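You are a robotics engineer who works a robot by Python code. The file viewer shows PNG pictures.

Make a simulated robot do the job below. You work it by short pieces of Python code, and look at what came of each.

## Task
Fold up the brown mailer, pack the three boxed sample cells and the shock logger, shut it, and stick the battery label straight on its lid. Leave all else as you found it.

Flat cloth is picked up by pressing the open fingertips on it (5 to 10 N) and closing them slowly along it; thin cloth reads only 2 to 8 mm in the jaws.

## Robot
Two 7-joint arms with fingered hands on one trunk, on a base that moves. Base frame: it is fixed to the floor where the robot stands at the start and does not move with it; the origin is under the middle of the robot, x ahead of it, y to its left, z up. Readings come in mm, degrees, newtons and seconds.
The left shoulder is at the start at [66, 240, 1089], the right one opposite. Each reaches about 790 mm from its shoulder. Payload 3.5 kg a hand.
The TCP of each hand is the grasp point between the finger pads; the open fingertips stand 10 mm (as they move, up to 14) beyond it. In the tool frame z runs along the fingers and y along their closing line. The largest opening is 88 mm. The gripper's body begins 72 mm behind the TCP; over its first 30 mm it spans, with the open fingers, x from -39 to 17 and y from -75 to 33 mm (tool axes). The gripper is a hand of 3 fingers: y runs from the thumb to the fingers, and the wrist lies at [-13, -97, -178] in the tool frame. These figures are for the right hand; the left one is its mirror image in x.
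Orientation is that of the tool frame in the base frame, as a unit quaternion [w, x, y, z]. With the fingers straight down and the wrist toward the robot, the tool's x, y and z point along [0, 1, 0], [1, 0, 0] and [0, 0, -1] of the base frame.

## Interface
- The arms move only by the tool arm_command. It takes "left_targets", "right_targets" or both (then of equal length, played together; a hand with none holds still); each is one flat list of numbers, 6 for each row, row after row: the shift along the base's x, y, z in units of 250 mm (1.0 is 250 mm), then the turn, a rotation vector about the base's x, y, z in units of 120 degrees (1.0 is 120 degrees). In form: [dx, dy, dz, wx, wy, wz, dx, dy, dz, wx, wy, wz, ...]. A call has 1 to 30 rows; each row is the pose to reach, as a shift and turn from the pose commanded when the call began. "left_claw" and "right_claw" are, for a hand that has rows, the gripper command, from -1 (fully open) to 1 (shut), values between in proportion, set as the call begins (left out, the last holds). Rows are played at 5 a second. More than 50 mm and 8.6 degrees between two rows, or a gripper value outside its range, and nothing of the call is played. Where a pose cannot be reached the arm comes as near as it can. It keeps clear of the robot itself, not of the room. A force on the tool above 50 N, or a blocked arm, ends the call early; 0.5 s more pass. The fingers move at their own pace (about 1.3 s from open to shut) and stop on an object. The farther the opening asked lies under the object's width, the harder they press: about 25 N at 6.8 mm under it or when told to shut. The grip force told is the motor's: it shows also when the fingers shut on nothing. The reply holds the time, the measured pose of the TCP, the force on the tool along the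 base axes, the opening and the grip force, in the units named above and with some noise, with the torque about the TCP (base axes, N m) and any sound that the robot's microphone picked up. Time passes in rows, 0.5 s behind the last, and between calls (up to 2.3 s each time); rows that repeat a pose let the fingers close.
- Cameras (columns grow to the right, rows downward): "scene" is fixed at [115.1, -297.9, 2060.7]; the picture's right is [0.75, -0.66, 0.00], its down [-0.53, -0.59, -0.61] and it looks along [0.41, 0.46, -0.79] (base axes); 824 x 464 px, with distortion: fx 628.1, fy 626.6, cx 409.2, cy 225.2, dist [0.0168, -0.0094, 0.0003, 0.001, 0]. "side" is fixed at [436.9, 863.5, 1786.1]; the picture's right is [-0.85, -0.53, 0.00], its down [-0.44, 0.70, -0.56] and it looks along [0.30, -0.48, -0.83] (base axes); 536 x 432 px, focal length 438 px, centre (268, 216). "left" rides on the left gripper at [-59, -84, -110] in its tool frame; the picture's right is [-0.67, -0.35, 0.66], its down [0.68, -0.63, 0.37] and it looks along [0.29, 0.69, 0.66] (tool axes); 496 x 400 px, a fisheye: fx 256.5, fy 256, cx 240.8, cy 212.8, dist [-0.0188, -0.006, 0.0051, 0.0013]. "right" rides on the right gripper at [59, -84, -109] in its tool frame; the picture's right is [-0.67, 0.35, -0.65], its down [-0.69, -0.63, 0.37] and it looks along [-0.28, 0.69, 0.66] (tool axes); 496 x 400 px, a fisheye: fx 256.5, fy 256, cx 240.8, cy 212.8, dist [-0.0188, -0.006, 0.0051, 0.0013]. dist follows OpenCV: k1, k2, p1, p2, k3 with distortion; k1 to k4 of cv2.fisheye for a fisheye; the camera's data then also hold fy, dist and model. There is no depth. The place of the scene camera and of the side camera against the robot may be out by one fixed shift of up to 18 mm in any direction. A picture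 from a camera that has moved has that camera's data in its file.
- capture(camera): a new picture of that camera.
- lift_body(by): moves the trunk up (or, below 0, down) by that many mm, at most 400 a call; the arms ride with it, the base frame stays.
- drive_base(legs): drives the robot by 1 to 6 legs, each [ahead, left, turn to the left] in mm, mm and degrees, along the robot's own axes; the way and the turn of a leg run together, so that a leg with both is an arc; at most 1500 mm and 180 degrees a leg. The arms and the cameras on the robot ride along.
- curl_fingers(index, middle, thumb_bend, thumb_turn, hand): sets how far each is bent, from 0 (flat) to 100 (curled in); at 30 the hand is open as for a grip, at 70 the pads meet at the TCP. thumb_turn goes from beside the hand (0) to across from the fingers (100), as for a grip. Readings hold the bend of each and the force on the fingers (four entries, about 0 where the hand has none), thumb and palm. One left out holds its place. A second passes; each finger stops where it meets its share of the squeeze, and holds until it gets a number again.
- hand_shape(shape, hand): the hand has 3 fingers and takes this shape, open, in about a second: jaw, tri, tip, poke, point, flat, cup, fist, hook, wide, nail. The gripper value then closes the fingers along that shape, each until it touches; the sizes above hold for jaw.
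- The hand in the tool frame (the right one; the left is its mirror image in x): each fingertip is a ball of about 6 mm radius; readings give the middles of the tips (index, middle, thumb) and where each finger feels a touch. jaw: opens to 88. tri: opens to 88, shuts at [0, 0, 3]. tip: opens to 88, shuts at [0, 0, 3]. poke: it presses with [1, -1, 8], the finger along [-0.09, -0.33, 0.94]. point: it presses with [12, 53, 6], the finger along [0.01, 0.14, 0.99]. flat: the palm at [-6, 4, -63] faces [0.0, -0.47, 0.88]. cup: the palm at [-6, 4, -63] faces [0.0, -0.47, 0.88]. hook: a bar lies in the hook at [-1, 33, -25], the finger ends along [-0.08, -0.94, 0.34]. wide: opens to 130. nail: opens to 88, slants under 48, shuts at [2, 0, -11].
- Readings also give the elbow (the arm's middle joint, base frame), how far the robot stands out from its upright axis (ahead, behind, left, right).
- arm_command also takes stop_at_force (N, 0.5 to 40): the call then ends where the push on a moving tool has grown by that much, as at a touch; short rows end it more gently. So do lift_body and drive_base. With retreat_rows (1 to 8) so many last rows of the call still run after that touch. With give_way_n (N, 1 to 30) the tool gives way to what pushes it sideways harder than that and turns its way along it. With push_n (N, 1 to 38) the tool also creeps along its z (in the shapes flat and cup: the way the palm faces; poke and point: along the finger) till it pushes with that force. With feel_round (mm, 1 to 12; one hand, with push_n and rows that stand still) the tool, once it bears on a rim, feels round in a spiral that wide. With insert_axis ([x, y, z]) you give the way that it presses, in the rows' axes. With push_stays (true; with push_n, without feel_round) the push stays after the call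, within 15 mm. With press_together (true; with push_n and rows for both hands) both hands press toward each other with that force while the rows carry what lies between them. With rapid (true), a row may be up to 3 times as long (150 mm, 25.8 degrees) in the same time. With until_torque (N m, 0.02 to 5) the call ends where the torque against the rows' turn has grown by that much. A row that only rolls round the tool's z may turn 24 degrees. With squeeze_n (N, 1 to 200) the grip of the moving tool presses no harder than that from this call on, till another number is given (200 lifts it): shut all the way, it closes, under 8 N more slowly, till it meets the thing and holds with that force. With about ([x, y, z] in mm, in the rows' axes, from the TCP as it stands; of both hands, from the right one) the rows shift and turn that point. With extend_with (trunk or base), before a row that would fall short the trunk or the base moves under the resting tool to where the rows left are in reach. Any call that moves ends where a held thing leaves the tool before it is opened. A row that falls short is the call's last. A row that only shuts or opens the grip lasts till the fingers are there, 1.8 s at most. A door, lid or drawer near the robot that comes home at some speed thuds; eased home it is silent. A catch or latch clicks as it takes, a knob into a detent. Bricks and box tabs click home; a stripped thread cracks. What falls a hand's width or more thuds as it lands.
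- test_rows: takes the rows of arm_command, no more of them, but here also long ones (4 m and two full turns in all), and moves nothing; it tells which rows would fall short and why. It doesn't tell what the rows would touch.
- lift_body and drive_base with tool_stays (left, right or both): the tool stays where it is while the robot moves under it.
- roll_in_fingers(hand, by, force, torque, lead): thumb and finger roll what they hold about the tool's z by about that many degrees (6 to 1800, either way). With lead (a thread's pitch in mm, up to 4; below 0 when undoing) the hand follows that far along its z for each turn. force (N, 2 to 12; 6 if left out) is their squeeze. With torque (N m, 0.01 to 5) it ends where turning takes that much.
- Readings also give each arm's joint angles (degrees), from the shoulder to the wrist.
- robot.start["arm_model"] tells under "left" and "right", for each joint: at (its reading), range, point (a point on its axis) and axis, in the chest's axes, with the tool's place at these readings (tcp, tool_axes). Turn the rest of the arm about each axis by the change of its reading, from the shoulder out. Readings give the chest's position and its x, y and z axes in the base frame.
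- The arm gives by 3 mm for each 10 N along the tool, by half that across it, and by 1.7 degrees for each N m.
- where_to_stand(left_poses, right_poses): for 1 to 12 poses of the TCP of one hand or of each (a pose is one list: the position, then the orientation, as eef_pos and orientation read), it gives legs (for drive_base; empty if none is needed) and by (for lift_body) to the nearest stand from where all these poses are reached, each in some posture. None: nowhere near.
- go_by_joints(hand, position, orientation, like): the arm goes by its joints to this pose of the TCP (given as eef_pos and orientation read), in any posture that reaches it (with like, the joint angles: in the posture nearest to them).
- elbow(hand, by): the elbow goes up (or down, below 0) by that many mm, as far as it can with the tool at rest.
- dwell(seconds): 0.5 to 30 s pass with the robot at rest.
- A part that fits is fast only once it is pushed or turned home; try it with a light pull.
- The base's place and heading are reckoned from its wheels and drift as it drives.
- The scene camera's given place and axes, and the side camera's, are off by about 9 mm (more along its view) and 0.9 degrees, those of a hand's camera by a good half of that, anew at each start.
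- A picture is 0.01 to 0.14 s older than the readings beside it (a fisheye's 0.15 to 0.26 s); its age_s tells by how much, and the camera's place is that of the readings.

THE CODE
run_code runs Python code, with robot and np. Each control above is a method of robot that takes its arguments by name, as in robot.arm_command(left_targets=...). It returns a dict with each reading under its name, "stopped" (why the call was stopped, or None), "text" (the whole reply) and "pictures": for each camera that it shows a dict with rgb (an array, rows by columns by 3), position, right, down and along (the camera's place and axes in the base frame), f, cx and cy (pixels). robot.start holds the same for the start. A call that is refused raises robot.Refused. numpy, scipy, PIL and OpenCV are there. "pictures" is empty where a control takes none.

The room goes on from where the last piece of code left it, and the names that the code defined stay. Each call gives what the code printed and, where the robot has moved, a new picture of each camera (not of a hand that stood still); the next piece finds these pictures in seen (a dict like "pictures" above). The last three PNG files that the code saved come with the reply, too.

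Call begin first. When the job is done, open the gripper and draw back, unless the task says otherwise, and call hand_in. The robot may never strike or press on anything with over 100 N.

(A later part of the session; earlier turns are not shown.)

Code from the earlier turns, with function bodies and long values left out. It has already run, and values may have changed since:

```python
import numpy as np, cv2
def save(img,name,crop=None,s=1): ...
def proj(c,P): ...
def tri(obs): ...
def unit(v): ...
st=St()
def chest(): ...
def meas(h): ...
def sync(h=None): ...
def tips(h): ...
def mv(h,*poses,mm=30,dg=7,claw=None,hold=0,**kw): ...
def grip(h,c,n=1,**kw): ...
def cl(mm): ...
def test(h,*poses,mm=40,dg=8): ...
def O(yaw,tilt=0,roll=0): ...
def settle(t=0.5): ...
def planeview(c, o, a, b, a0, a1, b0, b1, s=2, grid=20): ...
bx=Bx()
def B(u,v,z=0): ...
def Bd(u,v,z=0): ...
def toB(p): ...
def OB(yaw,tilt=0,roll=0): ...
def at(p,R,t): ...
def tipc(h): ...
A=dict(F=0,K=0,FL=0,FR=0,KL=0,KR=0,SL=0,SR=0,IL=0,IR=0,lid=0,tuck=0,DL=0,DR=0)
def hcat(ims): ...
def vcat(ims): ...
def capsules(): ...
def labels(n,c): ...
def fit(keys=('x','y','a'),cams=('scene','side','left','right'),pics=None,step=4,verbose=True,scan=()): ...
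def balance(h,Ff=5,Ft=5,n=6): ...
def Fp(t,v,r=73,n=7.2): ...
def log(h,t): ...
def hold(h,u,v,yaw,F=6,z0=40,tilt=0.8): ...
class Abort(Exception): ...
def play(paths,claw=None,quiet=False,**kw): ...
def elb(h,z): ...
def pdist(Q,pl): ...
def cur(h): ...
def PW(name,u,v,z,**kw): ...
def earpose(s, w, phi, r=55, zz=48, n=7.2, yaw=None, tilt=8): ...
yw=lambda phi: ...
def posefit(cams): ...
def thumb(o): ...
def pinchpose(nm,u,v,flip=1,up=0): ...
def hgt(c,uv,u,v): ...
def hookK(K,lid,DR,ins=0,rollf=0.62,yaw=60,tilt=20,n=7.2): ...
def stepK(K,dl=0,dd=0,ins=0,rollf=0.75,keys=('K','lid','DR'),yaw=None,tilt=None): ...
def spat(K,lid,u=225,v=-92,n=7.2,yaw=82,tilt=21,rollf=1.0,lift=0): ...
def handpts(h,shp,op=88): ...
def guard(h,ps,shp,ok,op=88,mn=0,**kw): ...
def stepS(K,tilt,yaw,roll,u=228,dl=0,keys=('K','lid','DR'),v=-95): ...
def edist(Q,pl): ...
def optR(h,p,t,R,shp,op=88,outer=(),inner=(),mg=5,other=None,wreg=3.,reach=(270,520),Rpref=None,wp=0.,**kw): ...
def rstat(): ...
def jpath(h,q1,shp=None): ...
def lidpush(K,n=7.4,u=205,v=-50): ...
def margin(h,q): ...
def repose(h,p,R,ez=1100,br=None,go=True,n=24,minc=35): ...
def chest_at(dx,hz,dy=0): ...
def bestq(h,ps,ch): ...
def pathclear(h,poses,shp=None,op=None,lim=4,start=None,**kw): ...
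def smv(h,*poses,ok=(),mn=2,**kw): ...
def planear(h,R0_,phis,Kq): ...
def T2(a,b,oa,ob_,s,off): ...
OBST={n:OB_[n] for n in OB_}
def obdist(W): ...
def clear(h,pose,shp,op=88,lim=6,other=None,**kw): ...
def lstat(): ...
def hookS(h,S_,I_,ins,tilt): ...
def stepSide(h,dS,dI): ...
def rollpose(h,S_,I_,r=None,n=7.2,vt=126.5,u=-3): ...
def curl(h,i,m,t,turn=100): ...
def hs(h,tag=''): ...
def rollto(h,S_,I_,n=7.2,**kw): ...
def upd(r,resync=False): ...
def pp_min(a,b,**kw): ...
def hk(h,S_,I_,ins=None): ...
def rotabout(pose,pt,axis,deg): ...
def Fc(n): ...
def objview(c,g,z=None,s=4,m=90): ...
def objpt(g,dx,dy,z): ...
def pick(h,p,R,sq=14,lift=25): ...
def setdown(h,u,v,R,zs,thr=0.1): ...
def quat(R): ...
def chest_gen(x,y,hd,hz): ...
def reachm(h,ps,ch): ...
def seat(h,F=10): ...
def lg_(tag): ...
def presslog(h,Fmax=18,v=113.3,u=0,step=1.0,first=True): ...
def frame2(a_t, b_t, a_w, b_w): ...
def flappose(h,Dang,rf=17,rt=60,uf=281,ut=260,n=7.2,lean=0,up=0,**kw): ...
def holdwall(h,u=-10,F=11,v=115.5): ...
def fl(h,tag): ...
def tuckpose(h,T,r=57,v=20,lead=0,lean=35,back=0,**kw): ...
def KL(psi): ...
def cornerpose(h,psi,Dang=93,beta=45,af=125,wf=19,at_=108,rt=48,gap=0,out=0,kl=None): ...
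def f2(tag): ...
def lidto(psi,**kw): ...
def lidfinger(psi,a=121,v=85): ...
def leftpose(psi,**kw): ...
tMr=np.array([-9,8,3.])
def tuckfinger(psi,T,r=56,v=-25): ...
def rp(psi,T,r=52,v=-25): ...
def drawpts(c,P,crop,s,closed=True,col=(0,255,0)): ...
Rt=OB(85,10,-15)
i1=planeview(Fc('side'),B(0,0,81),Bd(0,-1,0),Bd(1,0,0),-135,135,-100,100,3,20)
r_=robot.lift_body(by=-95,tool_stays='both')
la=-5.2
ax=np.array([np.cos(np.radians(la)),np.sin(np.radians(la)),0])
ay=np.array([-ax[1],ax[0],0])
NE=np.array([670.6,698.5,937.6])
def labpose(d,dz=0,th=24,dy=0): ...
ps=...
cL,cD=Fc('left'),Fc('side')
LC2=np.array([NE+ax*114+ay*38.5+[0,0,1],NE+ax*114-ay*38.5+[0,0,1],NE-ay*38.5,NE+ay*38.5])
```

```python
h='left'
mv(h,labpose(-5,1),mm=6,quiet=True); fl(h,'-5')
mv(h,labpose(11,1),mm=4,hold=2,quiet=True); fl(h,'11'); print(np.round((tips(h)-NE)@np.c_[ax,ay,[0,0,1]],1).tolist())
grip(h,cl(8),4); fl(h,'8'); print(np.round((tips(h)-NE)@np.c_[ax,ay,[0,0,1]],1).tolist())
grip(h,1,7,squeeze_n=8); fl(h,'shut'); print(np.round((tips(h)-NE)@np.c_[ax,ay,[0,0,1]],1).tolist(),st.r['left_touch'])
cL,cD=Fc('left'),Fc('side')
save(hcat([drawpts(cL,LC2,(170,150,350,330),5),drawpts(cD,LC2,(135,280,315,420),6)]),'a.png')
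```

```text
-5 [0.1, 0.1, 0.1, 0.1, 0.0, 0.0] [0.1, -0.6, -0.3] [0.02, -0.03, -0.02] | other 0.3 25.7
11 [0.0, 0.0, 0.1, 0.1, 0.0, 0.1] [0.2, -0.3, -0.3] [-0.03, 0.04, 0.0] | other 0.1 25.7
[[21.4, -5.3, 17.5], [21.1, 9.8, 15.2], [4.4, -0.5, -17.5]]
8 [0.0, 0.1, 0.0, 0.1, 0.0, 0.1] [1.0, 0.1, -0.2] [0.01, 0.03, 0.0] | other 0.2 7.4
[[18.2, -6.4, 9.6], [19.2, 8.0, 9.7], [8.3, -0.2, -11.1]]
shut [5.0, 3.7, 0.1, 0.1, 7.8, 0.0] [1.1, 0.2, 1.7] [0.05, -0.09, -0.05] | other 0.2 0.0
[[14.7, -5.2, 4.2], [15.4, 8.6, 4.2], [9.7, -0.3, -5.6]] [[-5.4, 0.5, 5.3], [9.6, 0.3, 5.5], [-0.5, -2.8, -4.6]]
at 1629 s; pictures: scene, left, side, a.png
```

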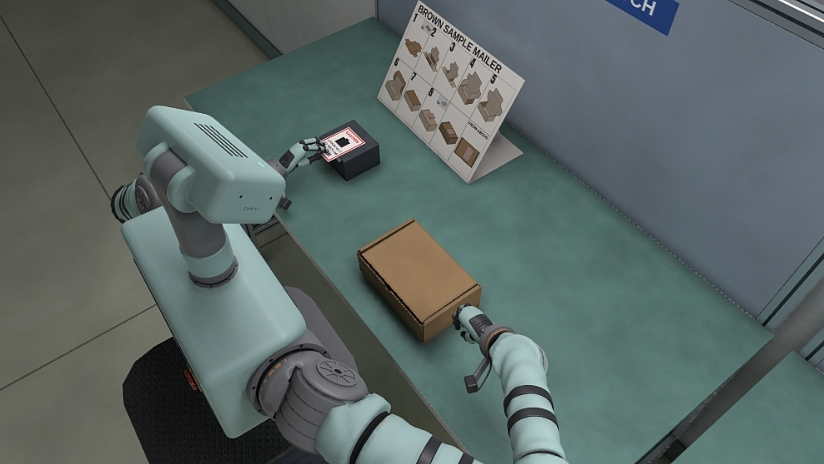

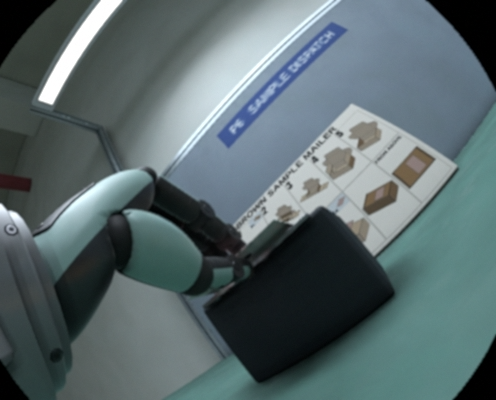

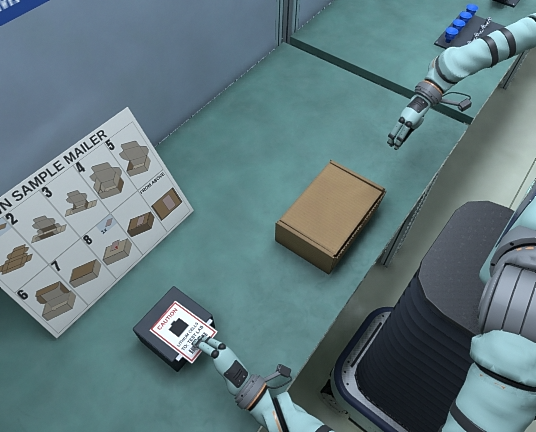

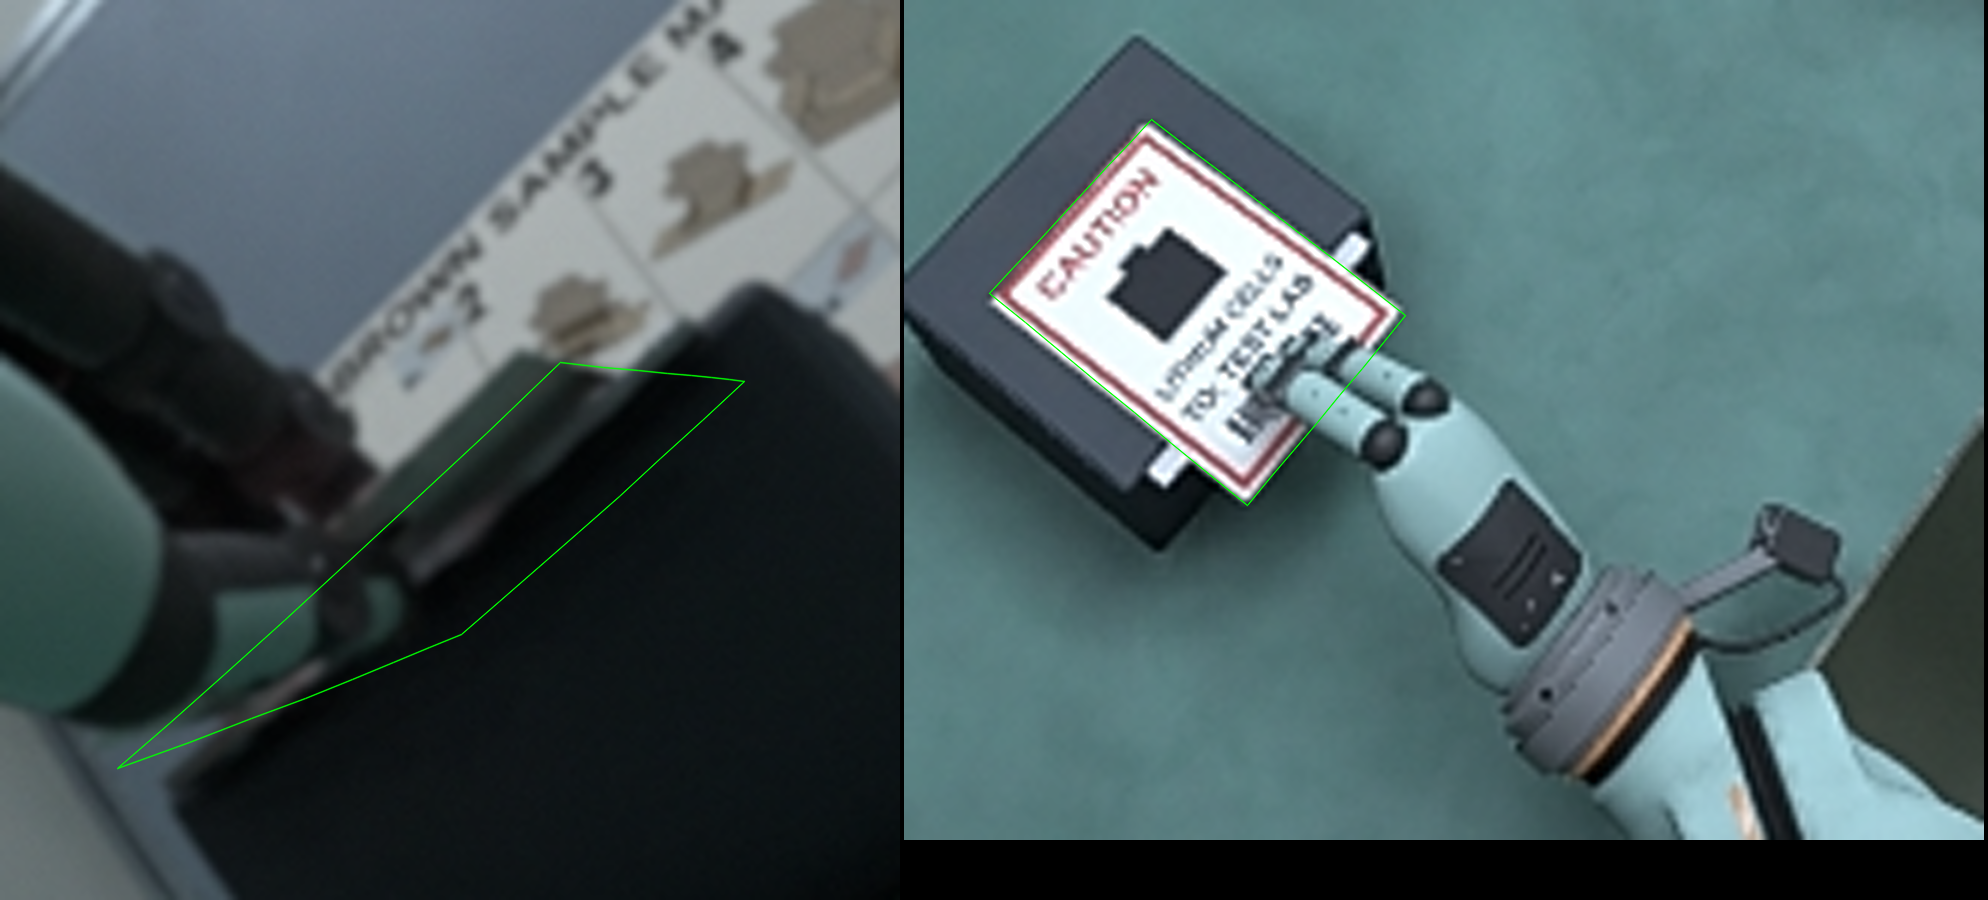

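```python
for d,dz in ((11,5),(11.5,10),(12.5,16)):
    mv(h,labpose(d,dz),mm=3,hold=2,quiet=True); print(d,dz,st.r['left_mean force'],st.r['left_finger forces'],st.r['left_opening'])
    if np.linalg.norm(st.r['left_mean force'])>4: break
cL,cD,cS=Fc('left'),Fc('side'),Fc('scene')
save(hcat([drawpts(cL,LC2,(170,150,350,330),5),drawpts(cD,LC2,(125,275,245,385),8),drawpts(cS,LC2,(290,105,400,195),8)]),'a.png')
```

```text
11 5 [0.57, 0.08, 0.52] [4.9, 2.8, 0.0, 0.1, 7.2, 0.0] 0.0
11.5 10 [0.44, -0.32, 0.14] [4.3, 2.5, 0.0, 0.0, 6.6, 0.0] 0.0
12.5 16 [-0.12, 0.14, 0.53] [4.2, 2.4, 0.1, 0.1, 6.5, 0.0] 0.0
at 1632 s; pictures: scene, left, side
```

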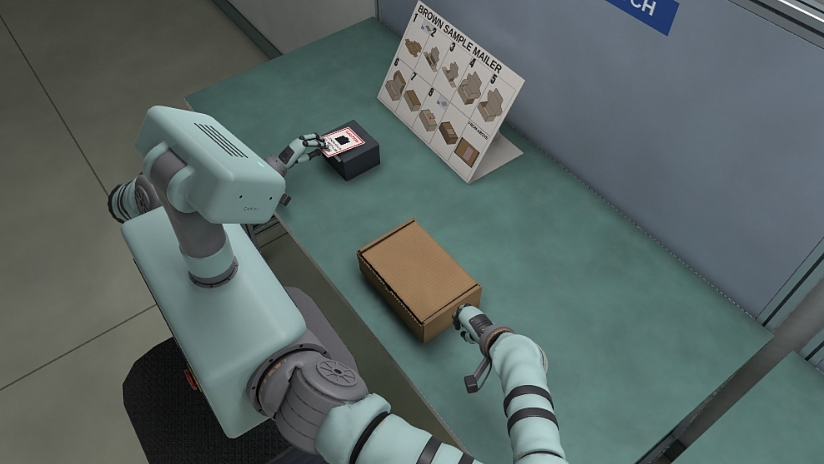

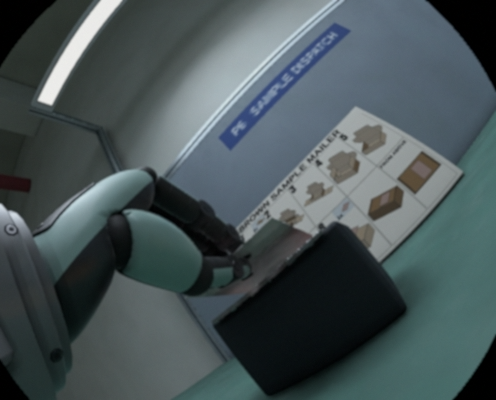

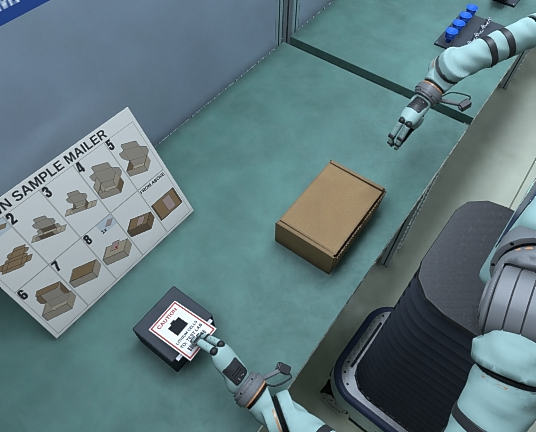

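```python
for d,dz in ((14,26),(16,38),(18,52),(18,70)):
    mv(h,labpose(d,dz),mm=4,hold=2,quiet=True); print(d,dz,st.r['left_mean force'],st.r['left_finger forces'],st.r['left_opening'])
    if np.linalg.norm(st.r['left_mean force'])>3: break
settle()
cL,cD,cS=Fc('left'),Fc('side'),Fc('scene')
def crop(c,box,s): x0,y0,x1,y1=box; return cv2.resize(c['rgb'][y0:y1,x0:x1],None,fx=s,fy=s,interpolation=cv2.INTER_CUBIC)
save(hcat([crop(cL,(170,150,370,350),4),crop(cD,(120,280,240,400),6)]),'a.png')
save(crop(cS,(280,90,400,195),7),'b.png')
```

```text
14 26 [-0.21, -0.21, 0.04] [4.1, 2.4, 0.1, 0.0, 6.4, 0.1] 0.0
16 38 [0.1, 0.4, -0.02] [4.3, 2.3, 0.0, 0.1, 6.4, 0.0] 0.0
18 52 [0.3, 0.16, 0.1] [4.2, 2.3, 0.1, 0.0, 6.5, 0.1] 0.0
18 70 [0.3, 0.19, 0.37] [4.1, 2.4, 0.0, 0.0, 6.4, 0.0] 0.0
at 1638 s; pictures: scene, left, side, a.png, b.png
```

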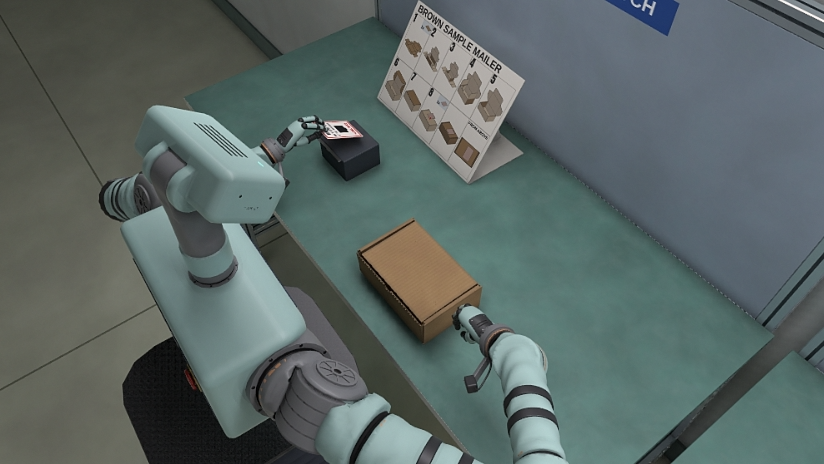

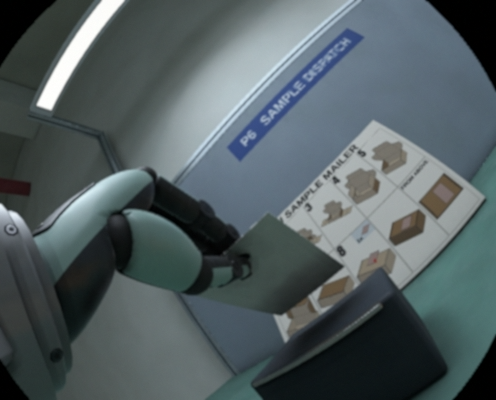

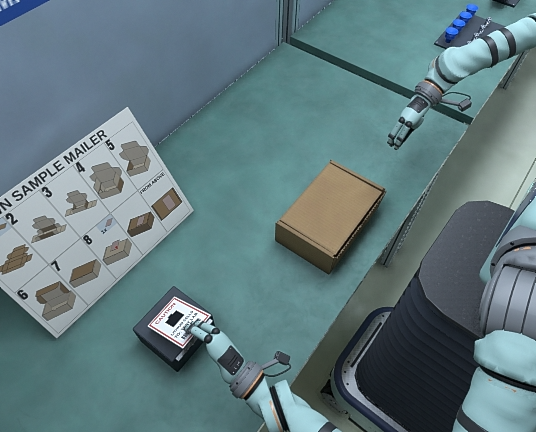

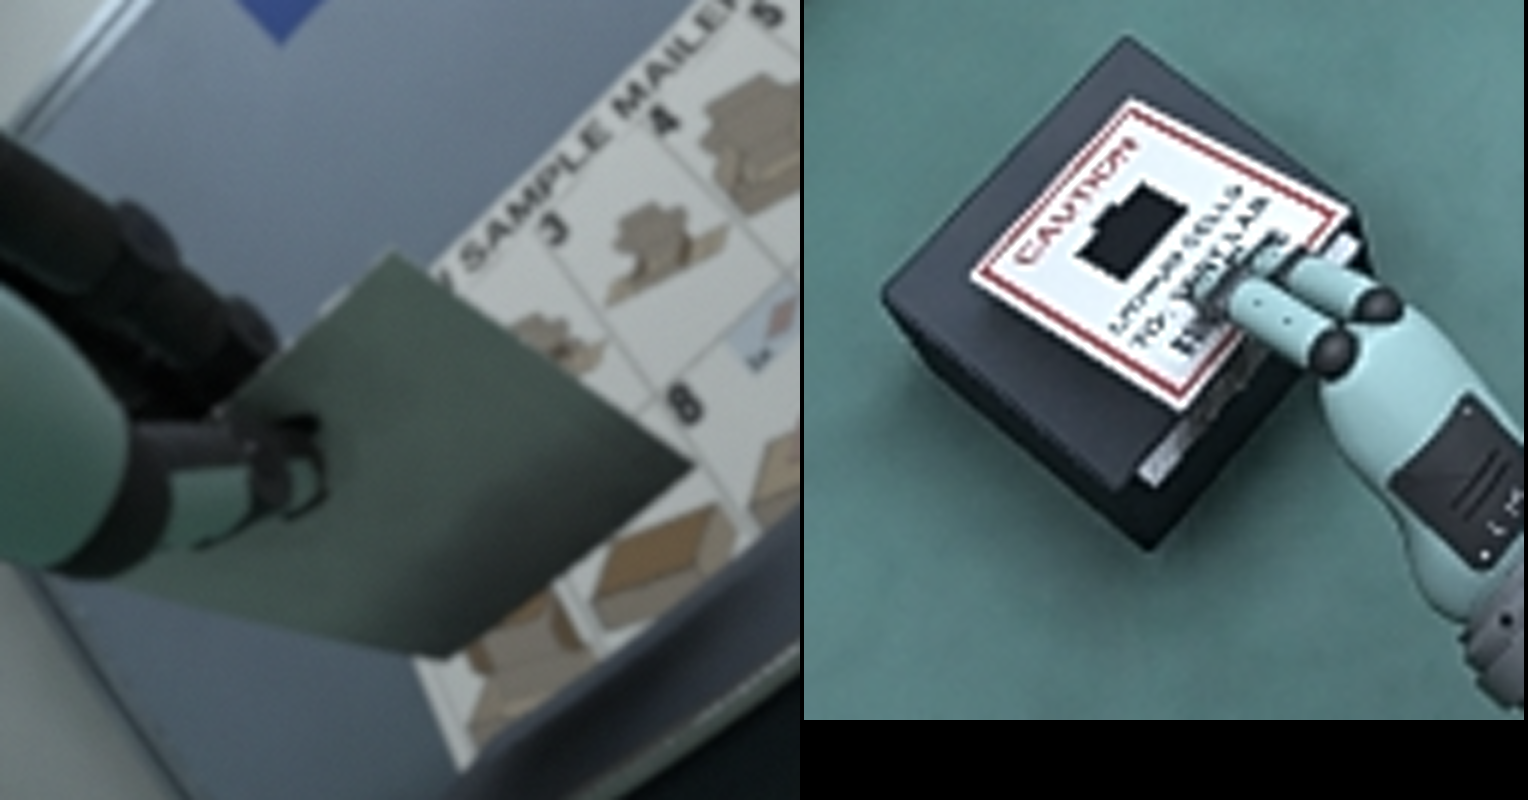

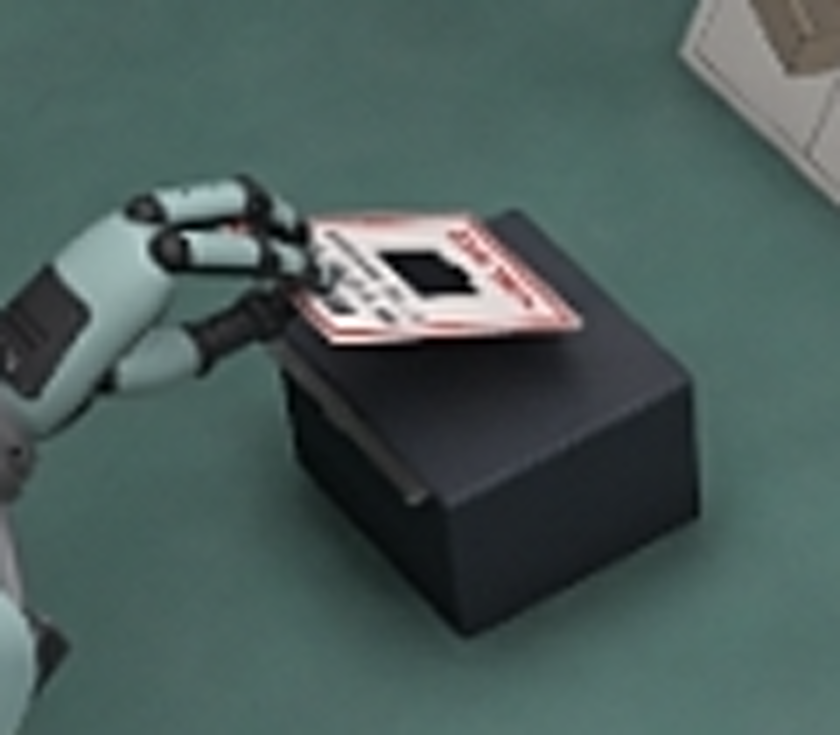

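```python
o=-0.4
obs_={'farR':[(cL,(343+o,266.3+o)),(cD,(174.5+o,296.2+o)),(cS,(363.3+o,136.7+o))],
'farL':[(cL,(281.8+o,315+o)),(cD,(147.5+o,325.8+o)),(cS,(347.1+o,120.7+o))],
'nearR':[(cL,(268+o,213+o)),(cD,(211+o,315.2+o)),(cS,(327.4+o,139.4+o))]}
pz,Rm=meas('left'); LT={}
for k,v in obs_.items():
    X,e=tri(v); LT[k]=Rm.T@(X-pz); print(k,np.round(X,1),np.round(e,1),np.round(LT[k],1))
el=LT['farR']-LT['nearR']; ew=LT['farL']-LT['farR']; print(np.linalg.norm(el),np.linalg.norm(ew),unit(el),unit(ew))
OBST.pop('label',None)
A.update(K=90,lid=92,tuck=90,F=86)
# box pose after the slide
save(hcat([planeview(c_,B(7,0,80),Bd(0,-1,0),Bd(1,0,0),-135,135,-100,100,3,20) for c_ in (cS,cD)]),'b.png')
ps=at(B(-38,0,81+28),OB(0,74),[0,0,3]); pr=(B(55,0,92),OB(90,0,-25))
for dx,dy in ((0,0),(-60,0),(-100,0),(-140,0),(-100,-60),(-60,-100),(-100,-120)):
    ch=chest_at(dx,1256,dy); print(dx,dy,reachm('left',ps,ch),reachm('right',pr,ch))
```

```text
farR [778.4 652.9 961.3] [2.6 1.6 1.6] [-34.8  -2.4 106.1]
farL [784.6 727.9 961.3] [2.2 0.6 1.7] [ 40.4  -2.6 105.7]
nearR [ 676.5  659.7 1012.8] [1.9 0.9 1.5] [-37.2   3.1  -8.1]
114.3535408475631 75.21342214968769 [ 0.02106898 -0.04793923  0.99862802] [ 0.99997536 -0.00244638 -0.00657941]
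0 0 (37, 4, 106, 988) (17, 7, 101, 1153)
-60 0 (43, 4, 100, 1008) (39, 3, 86, 1277)
-100 0 (47, 2, 95, 1023) (41, 7, 75, 1170)
-140 0 (46, 2, 88, 1039) (44, 2, 60, 1168)
-100 -60 (42, 4, 101, 1042) (37, 7, 65, 1182)
-60 -100 (34, 4, 109, 1047) (20, 7, 70, 1193)
-100 -120 (38, 4, 105, 1068) (28, 2, 50, 1191)
at 1638 s; pictures: b.png
```

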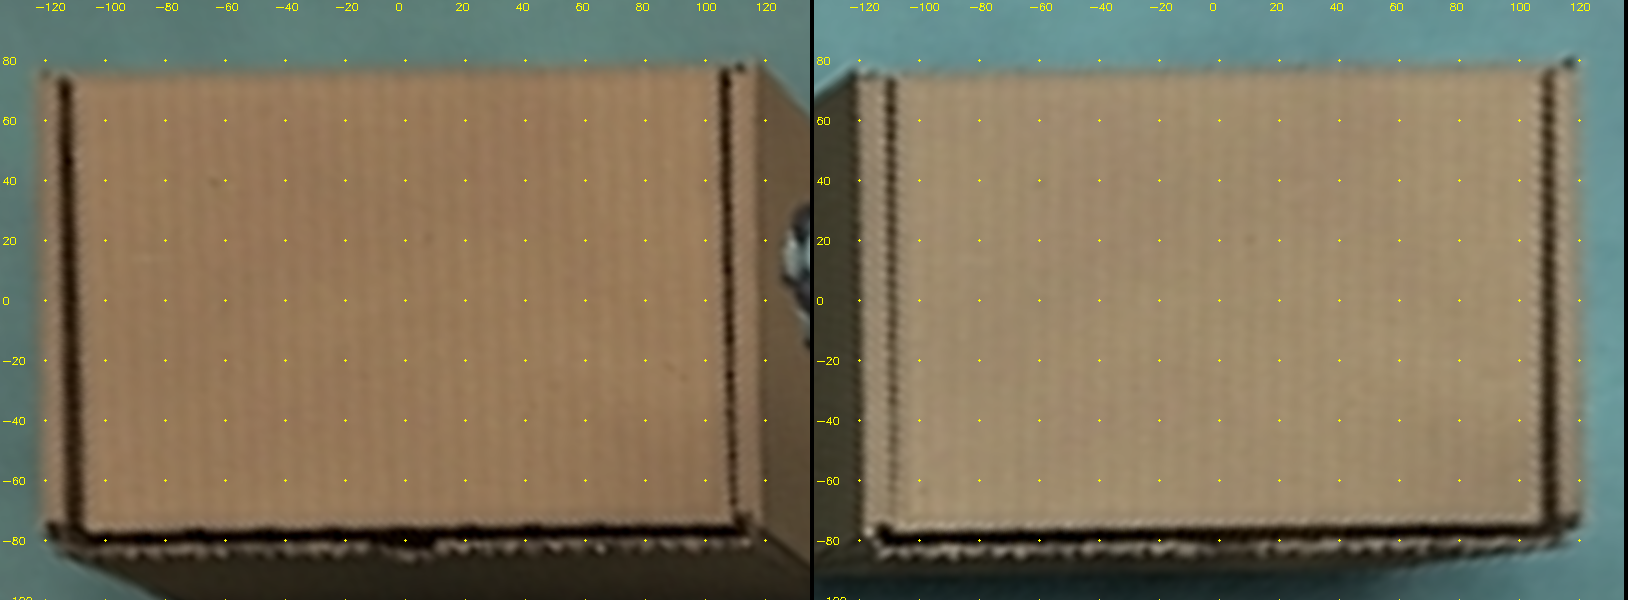

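```python
c_=B(7.3,0.5,0); bx.c[:]=c_[:2]; bx.a=-4.75
mv('left',labpose(0,110,th=20),mm=10,dg=3)
r_=robot.drive_base(legs=[[-120,0,0]]); upd(r_); sync(); print(r_['stopped'],r_['robot x, y, heading'],r_['left_eef_pos'],r_['right_eef_pos'],r_['left_finger forces'])
FE=np.array([2.8,-2.5,106.]); DYAW=-0.8
def laypose(hgt,u=58,v=0,th=15,dyaw=None): return at(B(u,v,81+hgt),OB(DYAW if dyaw is None else dyaw,90-th),FE)
ps=[laypose(70,v=200),laypose(60),laypose(8)]
print(test('left',*ps),pathclear('left',ps,lim=25))
print([np.round(toB(ps[-1][0]+ps[-1][1]@LT[k]),1) for k in LT])
```

```text
None [91.4, 281.1, -7.1] [551.5, 712.6, 1049.5] [430.4, 87.2, 1010.5] [4.2, 2.3, 0.0, 0.0, 6.5, 0.0]
every row is in reach
left fingertips at the last pose, as now bent (base frame): [[576.0, 265.0, 983.0], [578.0, 279.0, 983.0], [574.0, 270.0, 975.0]] {'thumb0-F': 14.3, 'thumb1-F': 18.7, 'thumb0-lid': 21.9, 'thumb1-lid': 23.6, 'thumb0-tuck': 21.9, 'thumb1-tuck': 23.6, 'wrist-table': 24.2}
[array([ 57.6, -37.6,  89.1]), array([58.2, 37.6, 89. ]), array([-51.3, -38.5, 123.9])]
at 1641 s; pictures: scene, right, left, side
```

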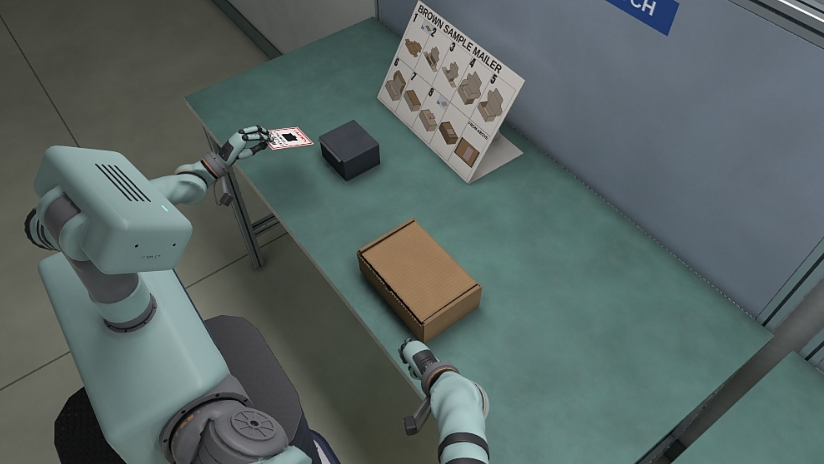

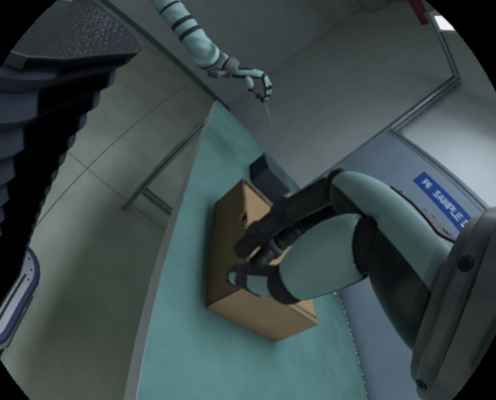

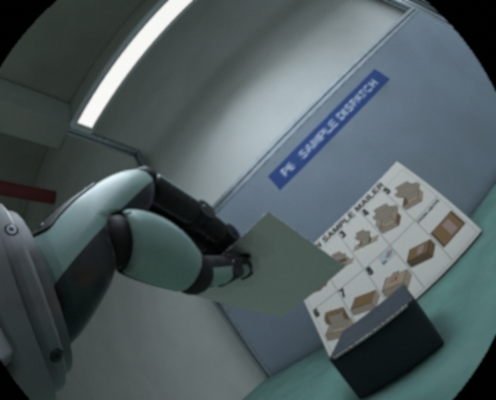

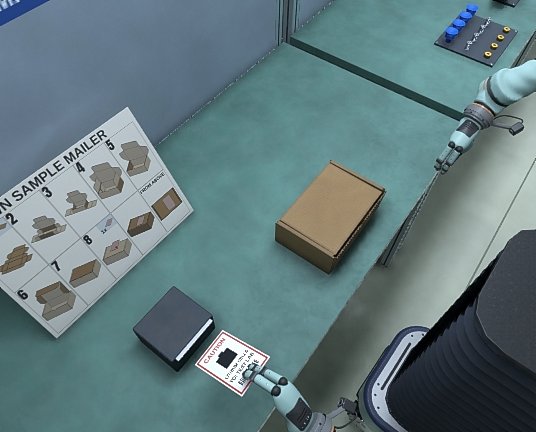

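```python
Rp=OB(90,0,-25)
psr=[(B(-40,-170,170),OB(85,10,-15)),(B(45,-120,150),Rp)]
print(test('right',*psr,(B(45,0,110),Rp),(B(45,0,92),Rp)))
smv('right',*psr,claw=cl(36),mm=25,dg=6,mn=10)
smv('left',laypose(70,v=200),laypose(60),mm=20,dg=5,mn=10)
smv('left',laypose(10),mm=8,mn=8,hold=3); settle()
print(st.r['left_joint angles'],st.r['left_elbow'],st.r['left_finger forces'],st.r['right_joint angles'])
cL,cR,cS,cD=Fc('left'),Fc('right'),Fc('scene'),Fc('side')
def labcorn():
    pz,Rm=meas('left'); nl=LT['nearR']+LT['farL']-LT['farR']
    return np.array([pz+Rm@x for x in (LT['farL'],LT['farR'],LT['nearR'],nl)])
LID=np.array([B(77,108,82),B(77,-108,82),B(-75,-108,78),B(-75,108,78)])
def two(c,box,s):
    im=drawpts(c,labcorn(),box,s); x0,y0,x1,y1=box
    Q=np.vstack([np.linspace(LID[i],LID[(i+1)%4],10) for i in range(4)]); uv=(proj(c,Q)-[x0,y0]+0.5)*s-0.5
    cv2.polylines(im,[np.round(uv).astype(np.int32)],True,(255,0,255),1,cv2.LINE_AA); return im
save(hcat([two(cS,(340,205,500,355),5),two(cD,(260,145,410,295),5)]),'a.png')
save(hcat([two(cR,(60,40,360,340),3),two(cL,(160,120,460,400),3)]),'b.png')
```

```text
every row is in reach
right fingertips at the last pose, as now bent (base frame): [[660.0, 272.0, 949.0], [672.0, 271.0, 955.0], [663.0, 255.0, 951.0]]
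[3.4, 1.6, -37.4, 92.8, 48.1, 50.1, -81.4] [173.3, 508.5, 952.4] [4.1, 2.4, 0.0, 0.1, 6.5, 0.0] [77.1, 47.8, -78.8, 83.9, 111.0, -41.7, -45.8]
at 1653 s; pictures: scene, right, left, side, a.png, b.png
```

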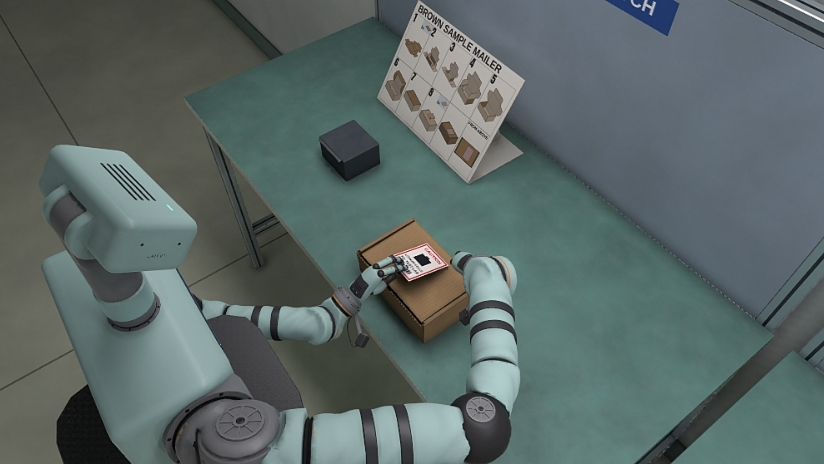

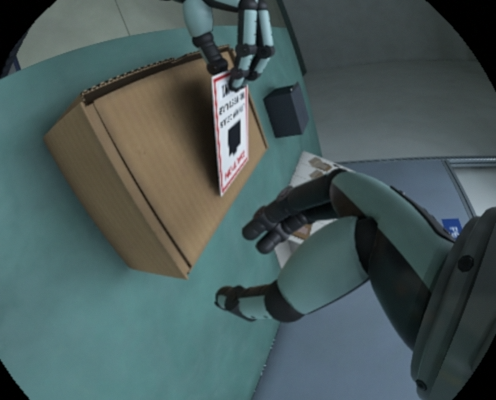

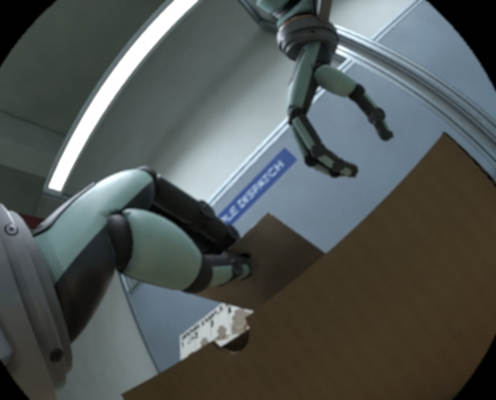

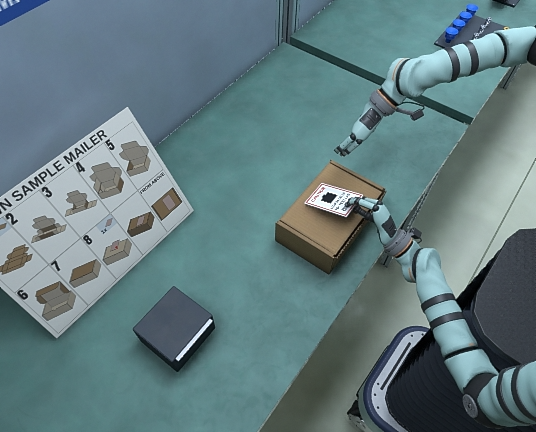

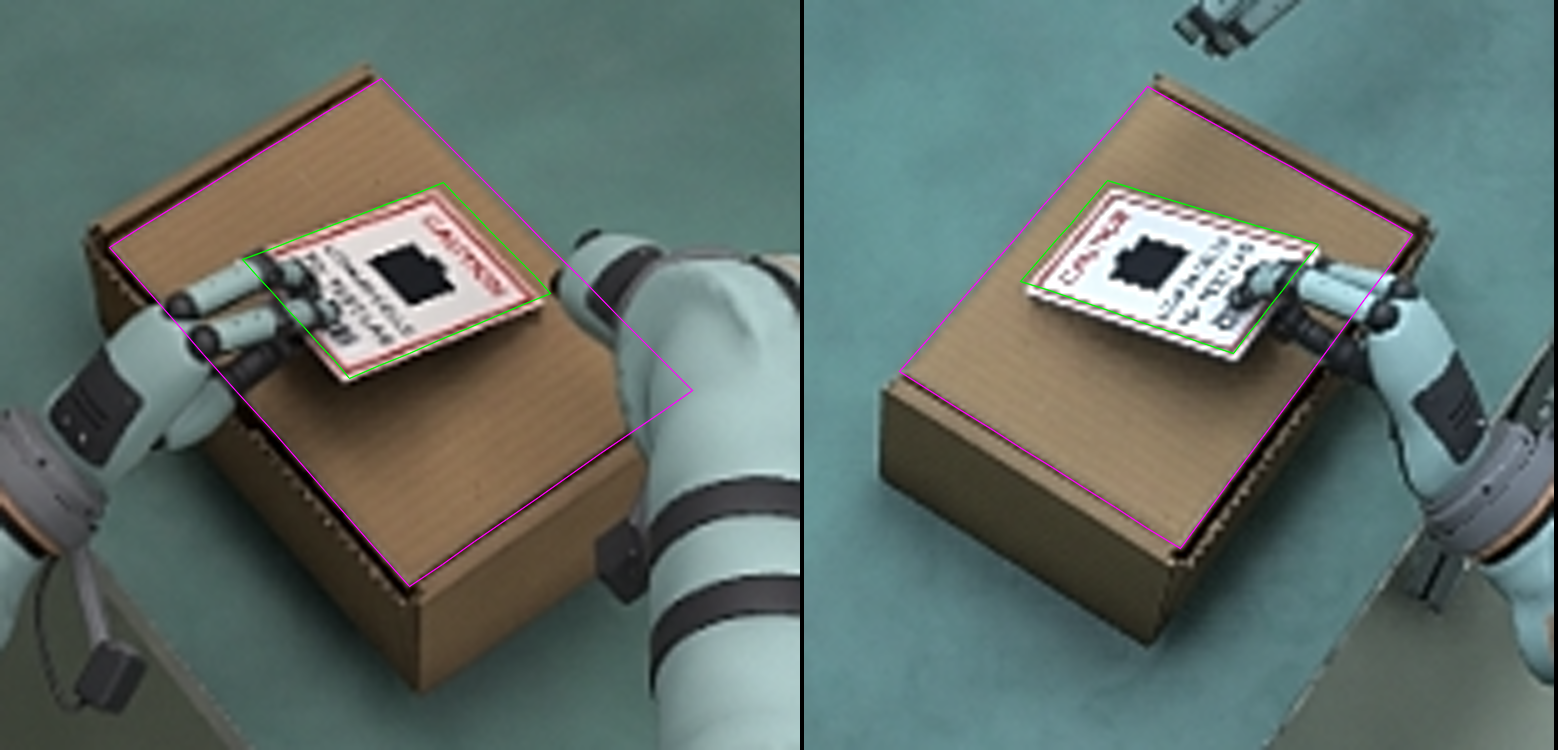

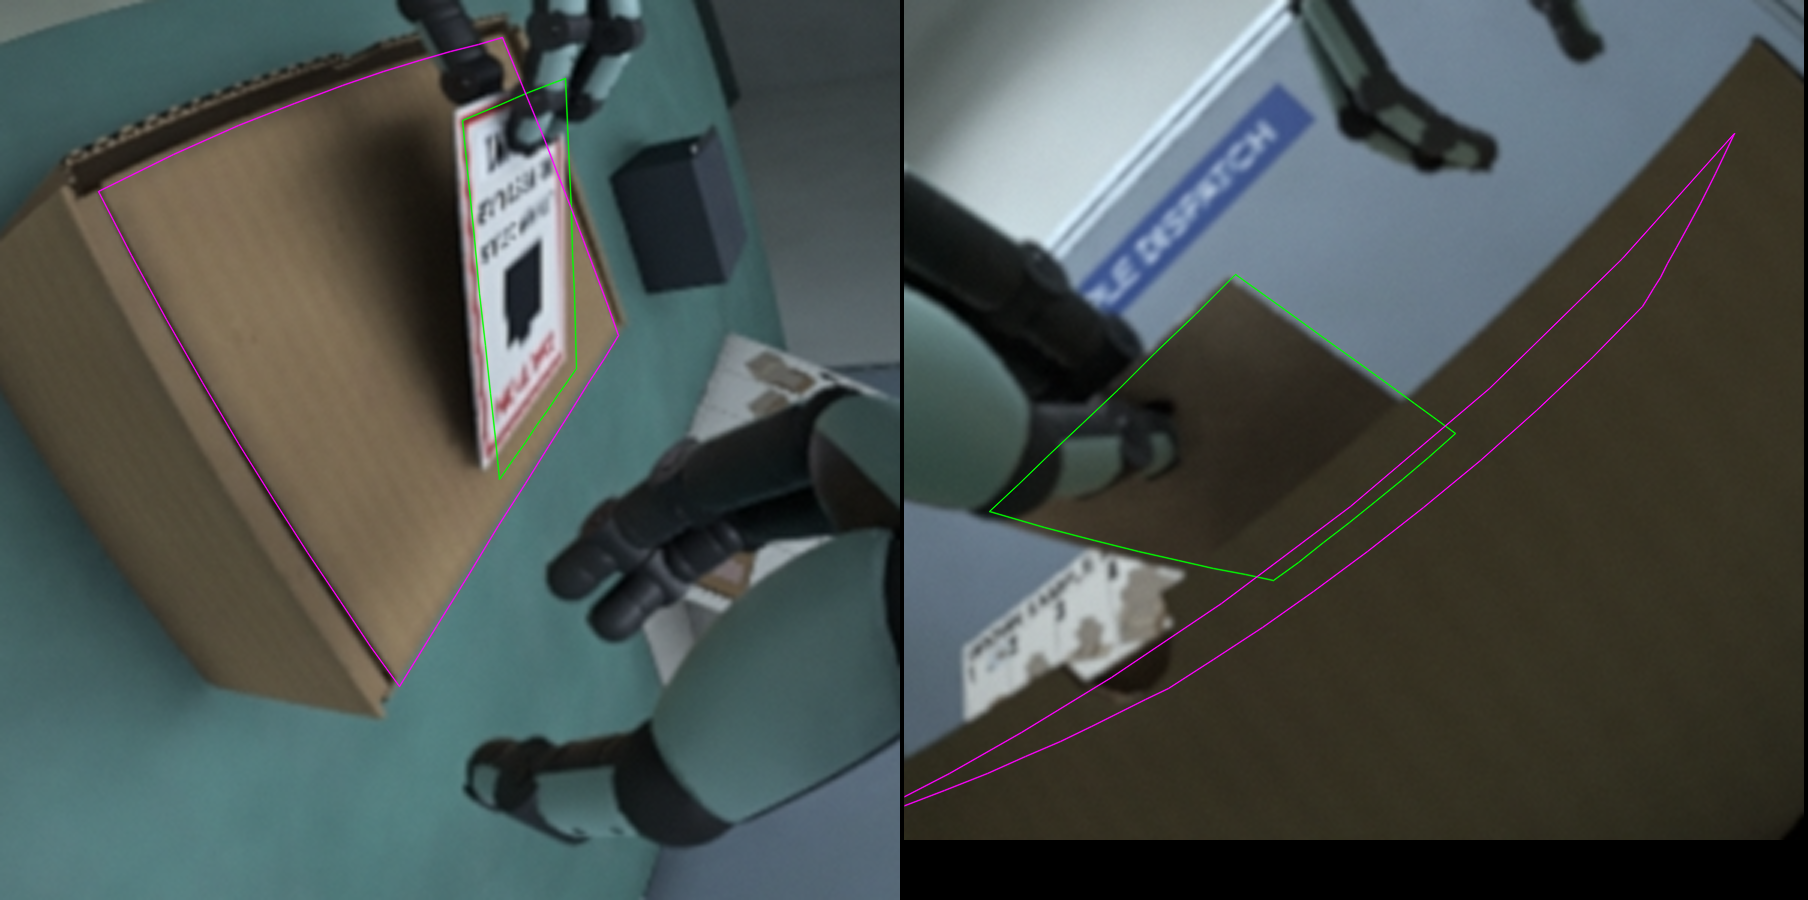

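```python
o=-0.4
def P2(x0,y0,s,px,py): return (x0+px/s+o,y0+py/s+o)
S_=lambda x,y:(cS,P2(340,205,5,x,y)); D_=lambda x,y:(cD,P2(260,145,5,x-804,y)); R__=lambda x,y:(cR,P2(60,40,3,x,y))
for k,v in {'farL':[S_(443,188),D_(1026,296),R__(567,361)],'farR':[S_(544,306),D_(1110,187),R__(483,470)],'nearR':[S_(346,383),D_(1320,246),R__(456,110)]}.items():
    X,e=tri(v); print(k,np.round(toB(X),1),np.round(e,1))
print(np.round(toB(labcorn()),1))
# rectified views: label plane (as triangulated) and lid plane
sl_=np.radians(18)
e_u=Bd(np.cos(sl_),0,-np.sin(sl_))
ims=[planeview(c_,B(56,0,87.5),Bd(0,-1,0),e_u,-50,50,-125,15,5,10) for c_ in (cS,cD,cR)]
save(hcat(ims),'a.png')
save(hcat([planeview(c_,B(0,0,80),Bd(0,-1,0),Bd(np.cos(0.026),0,np.sin(0.026)),-130,130,-95,95,3,20) for c_ in (cD,cR)]),'b.png')
```

```text
farL [55.1 38.9 86.8] [2.9 3.  1. ]
farR [ 53.8 -37.8  86.8] [1.2 1.6 1. ]
nearR [-54.  -38.2 125.6] [0.5 1.1 1. ]
[[ 57.8  37.7  91.5]
 [ 57.  -37.5  91.7]
 [-51.9 -38.  126.5]
 [-51.2  37.2 126.3]]
at 1653 s; pictures: a.png, b.png
```

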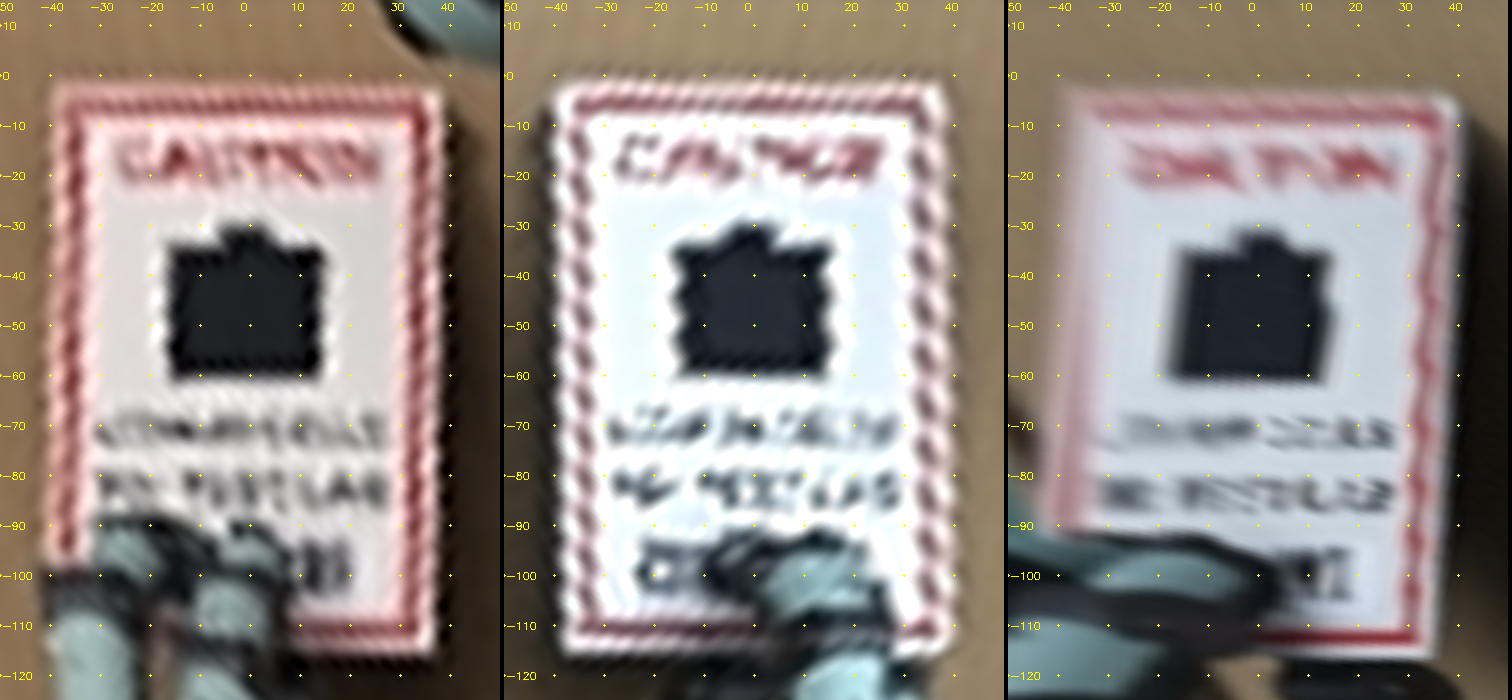

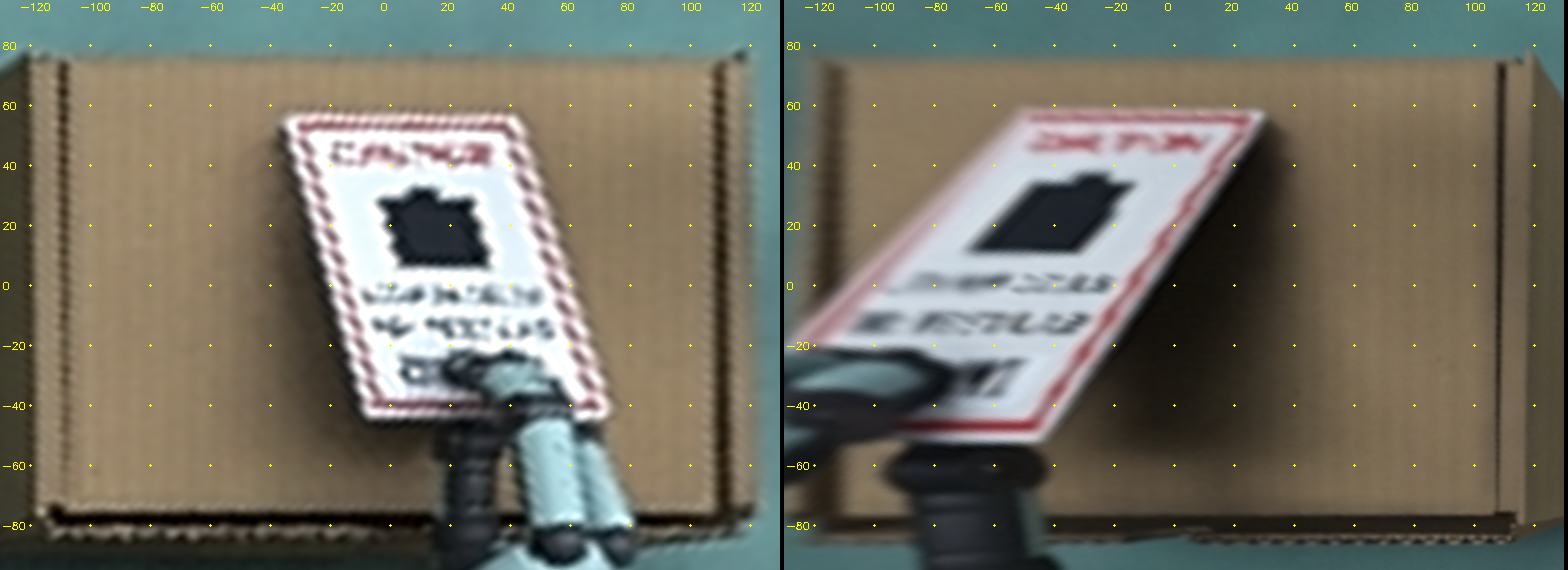

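```python
mv('left',laypose(8,u=61),mm=3,hold=1,quiet=True)
mv('left',laypose(4.5,u=61),mm=2,hold=2,quiet=True); fl('left','touch')
mv('left',laypose(0.5,u=59.8),mm=2,hold=2,quiet=True); fl('left','more'); settle()
print(clear('left',meas('left'),'jaw',0,lim=12))
cR,cS,cD=Fc('right'),Fc('scene'),Fc('side')
def lidview(c,s=4,m=70,z=80): return planeview(c,B(0,0,z),Bd(0,-1,0),Bd(np.cos(0.026),0,np.sin(0.026)),-m,m,-90,90,s,10)
save(hcat([lidview(c_) for c_ in (cS,cD,cR)]),'a.png')
save(crop(cR,(130,30,330,230),5),'b.png')
```

```text
touch [4.2, 2.3, 0.0, 0.0, 6.3, 0.0] [0.3, -0.4, 0.7] [-0.02, -0.01, 0.01] | other 0.1 0.0
more [4.0, 2.3, 0.0, 0.0, 6.4, 0.0] [-0.7, -0.9, 0.4] [-0.03, -0.01, 0.01] | other 0.2 0.0
{'thumb0-F': 5.9, 'thumb1-F': 10.5}
at 1656 s; pictures: scene, left, side, a.png, b.png
```

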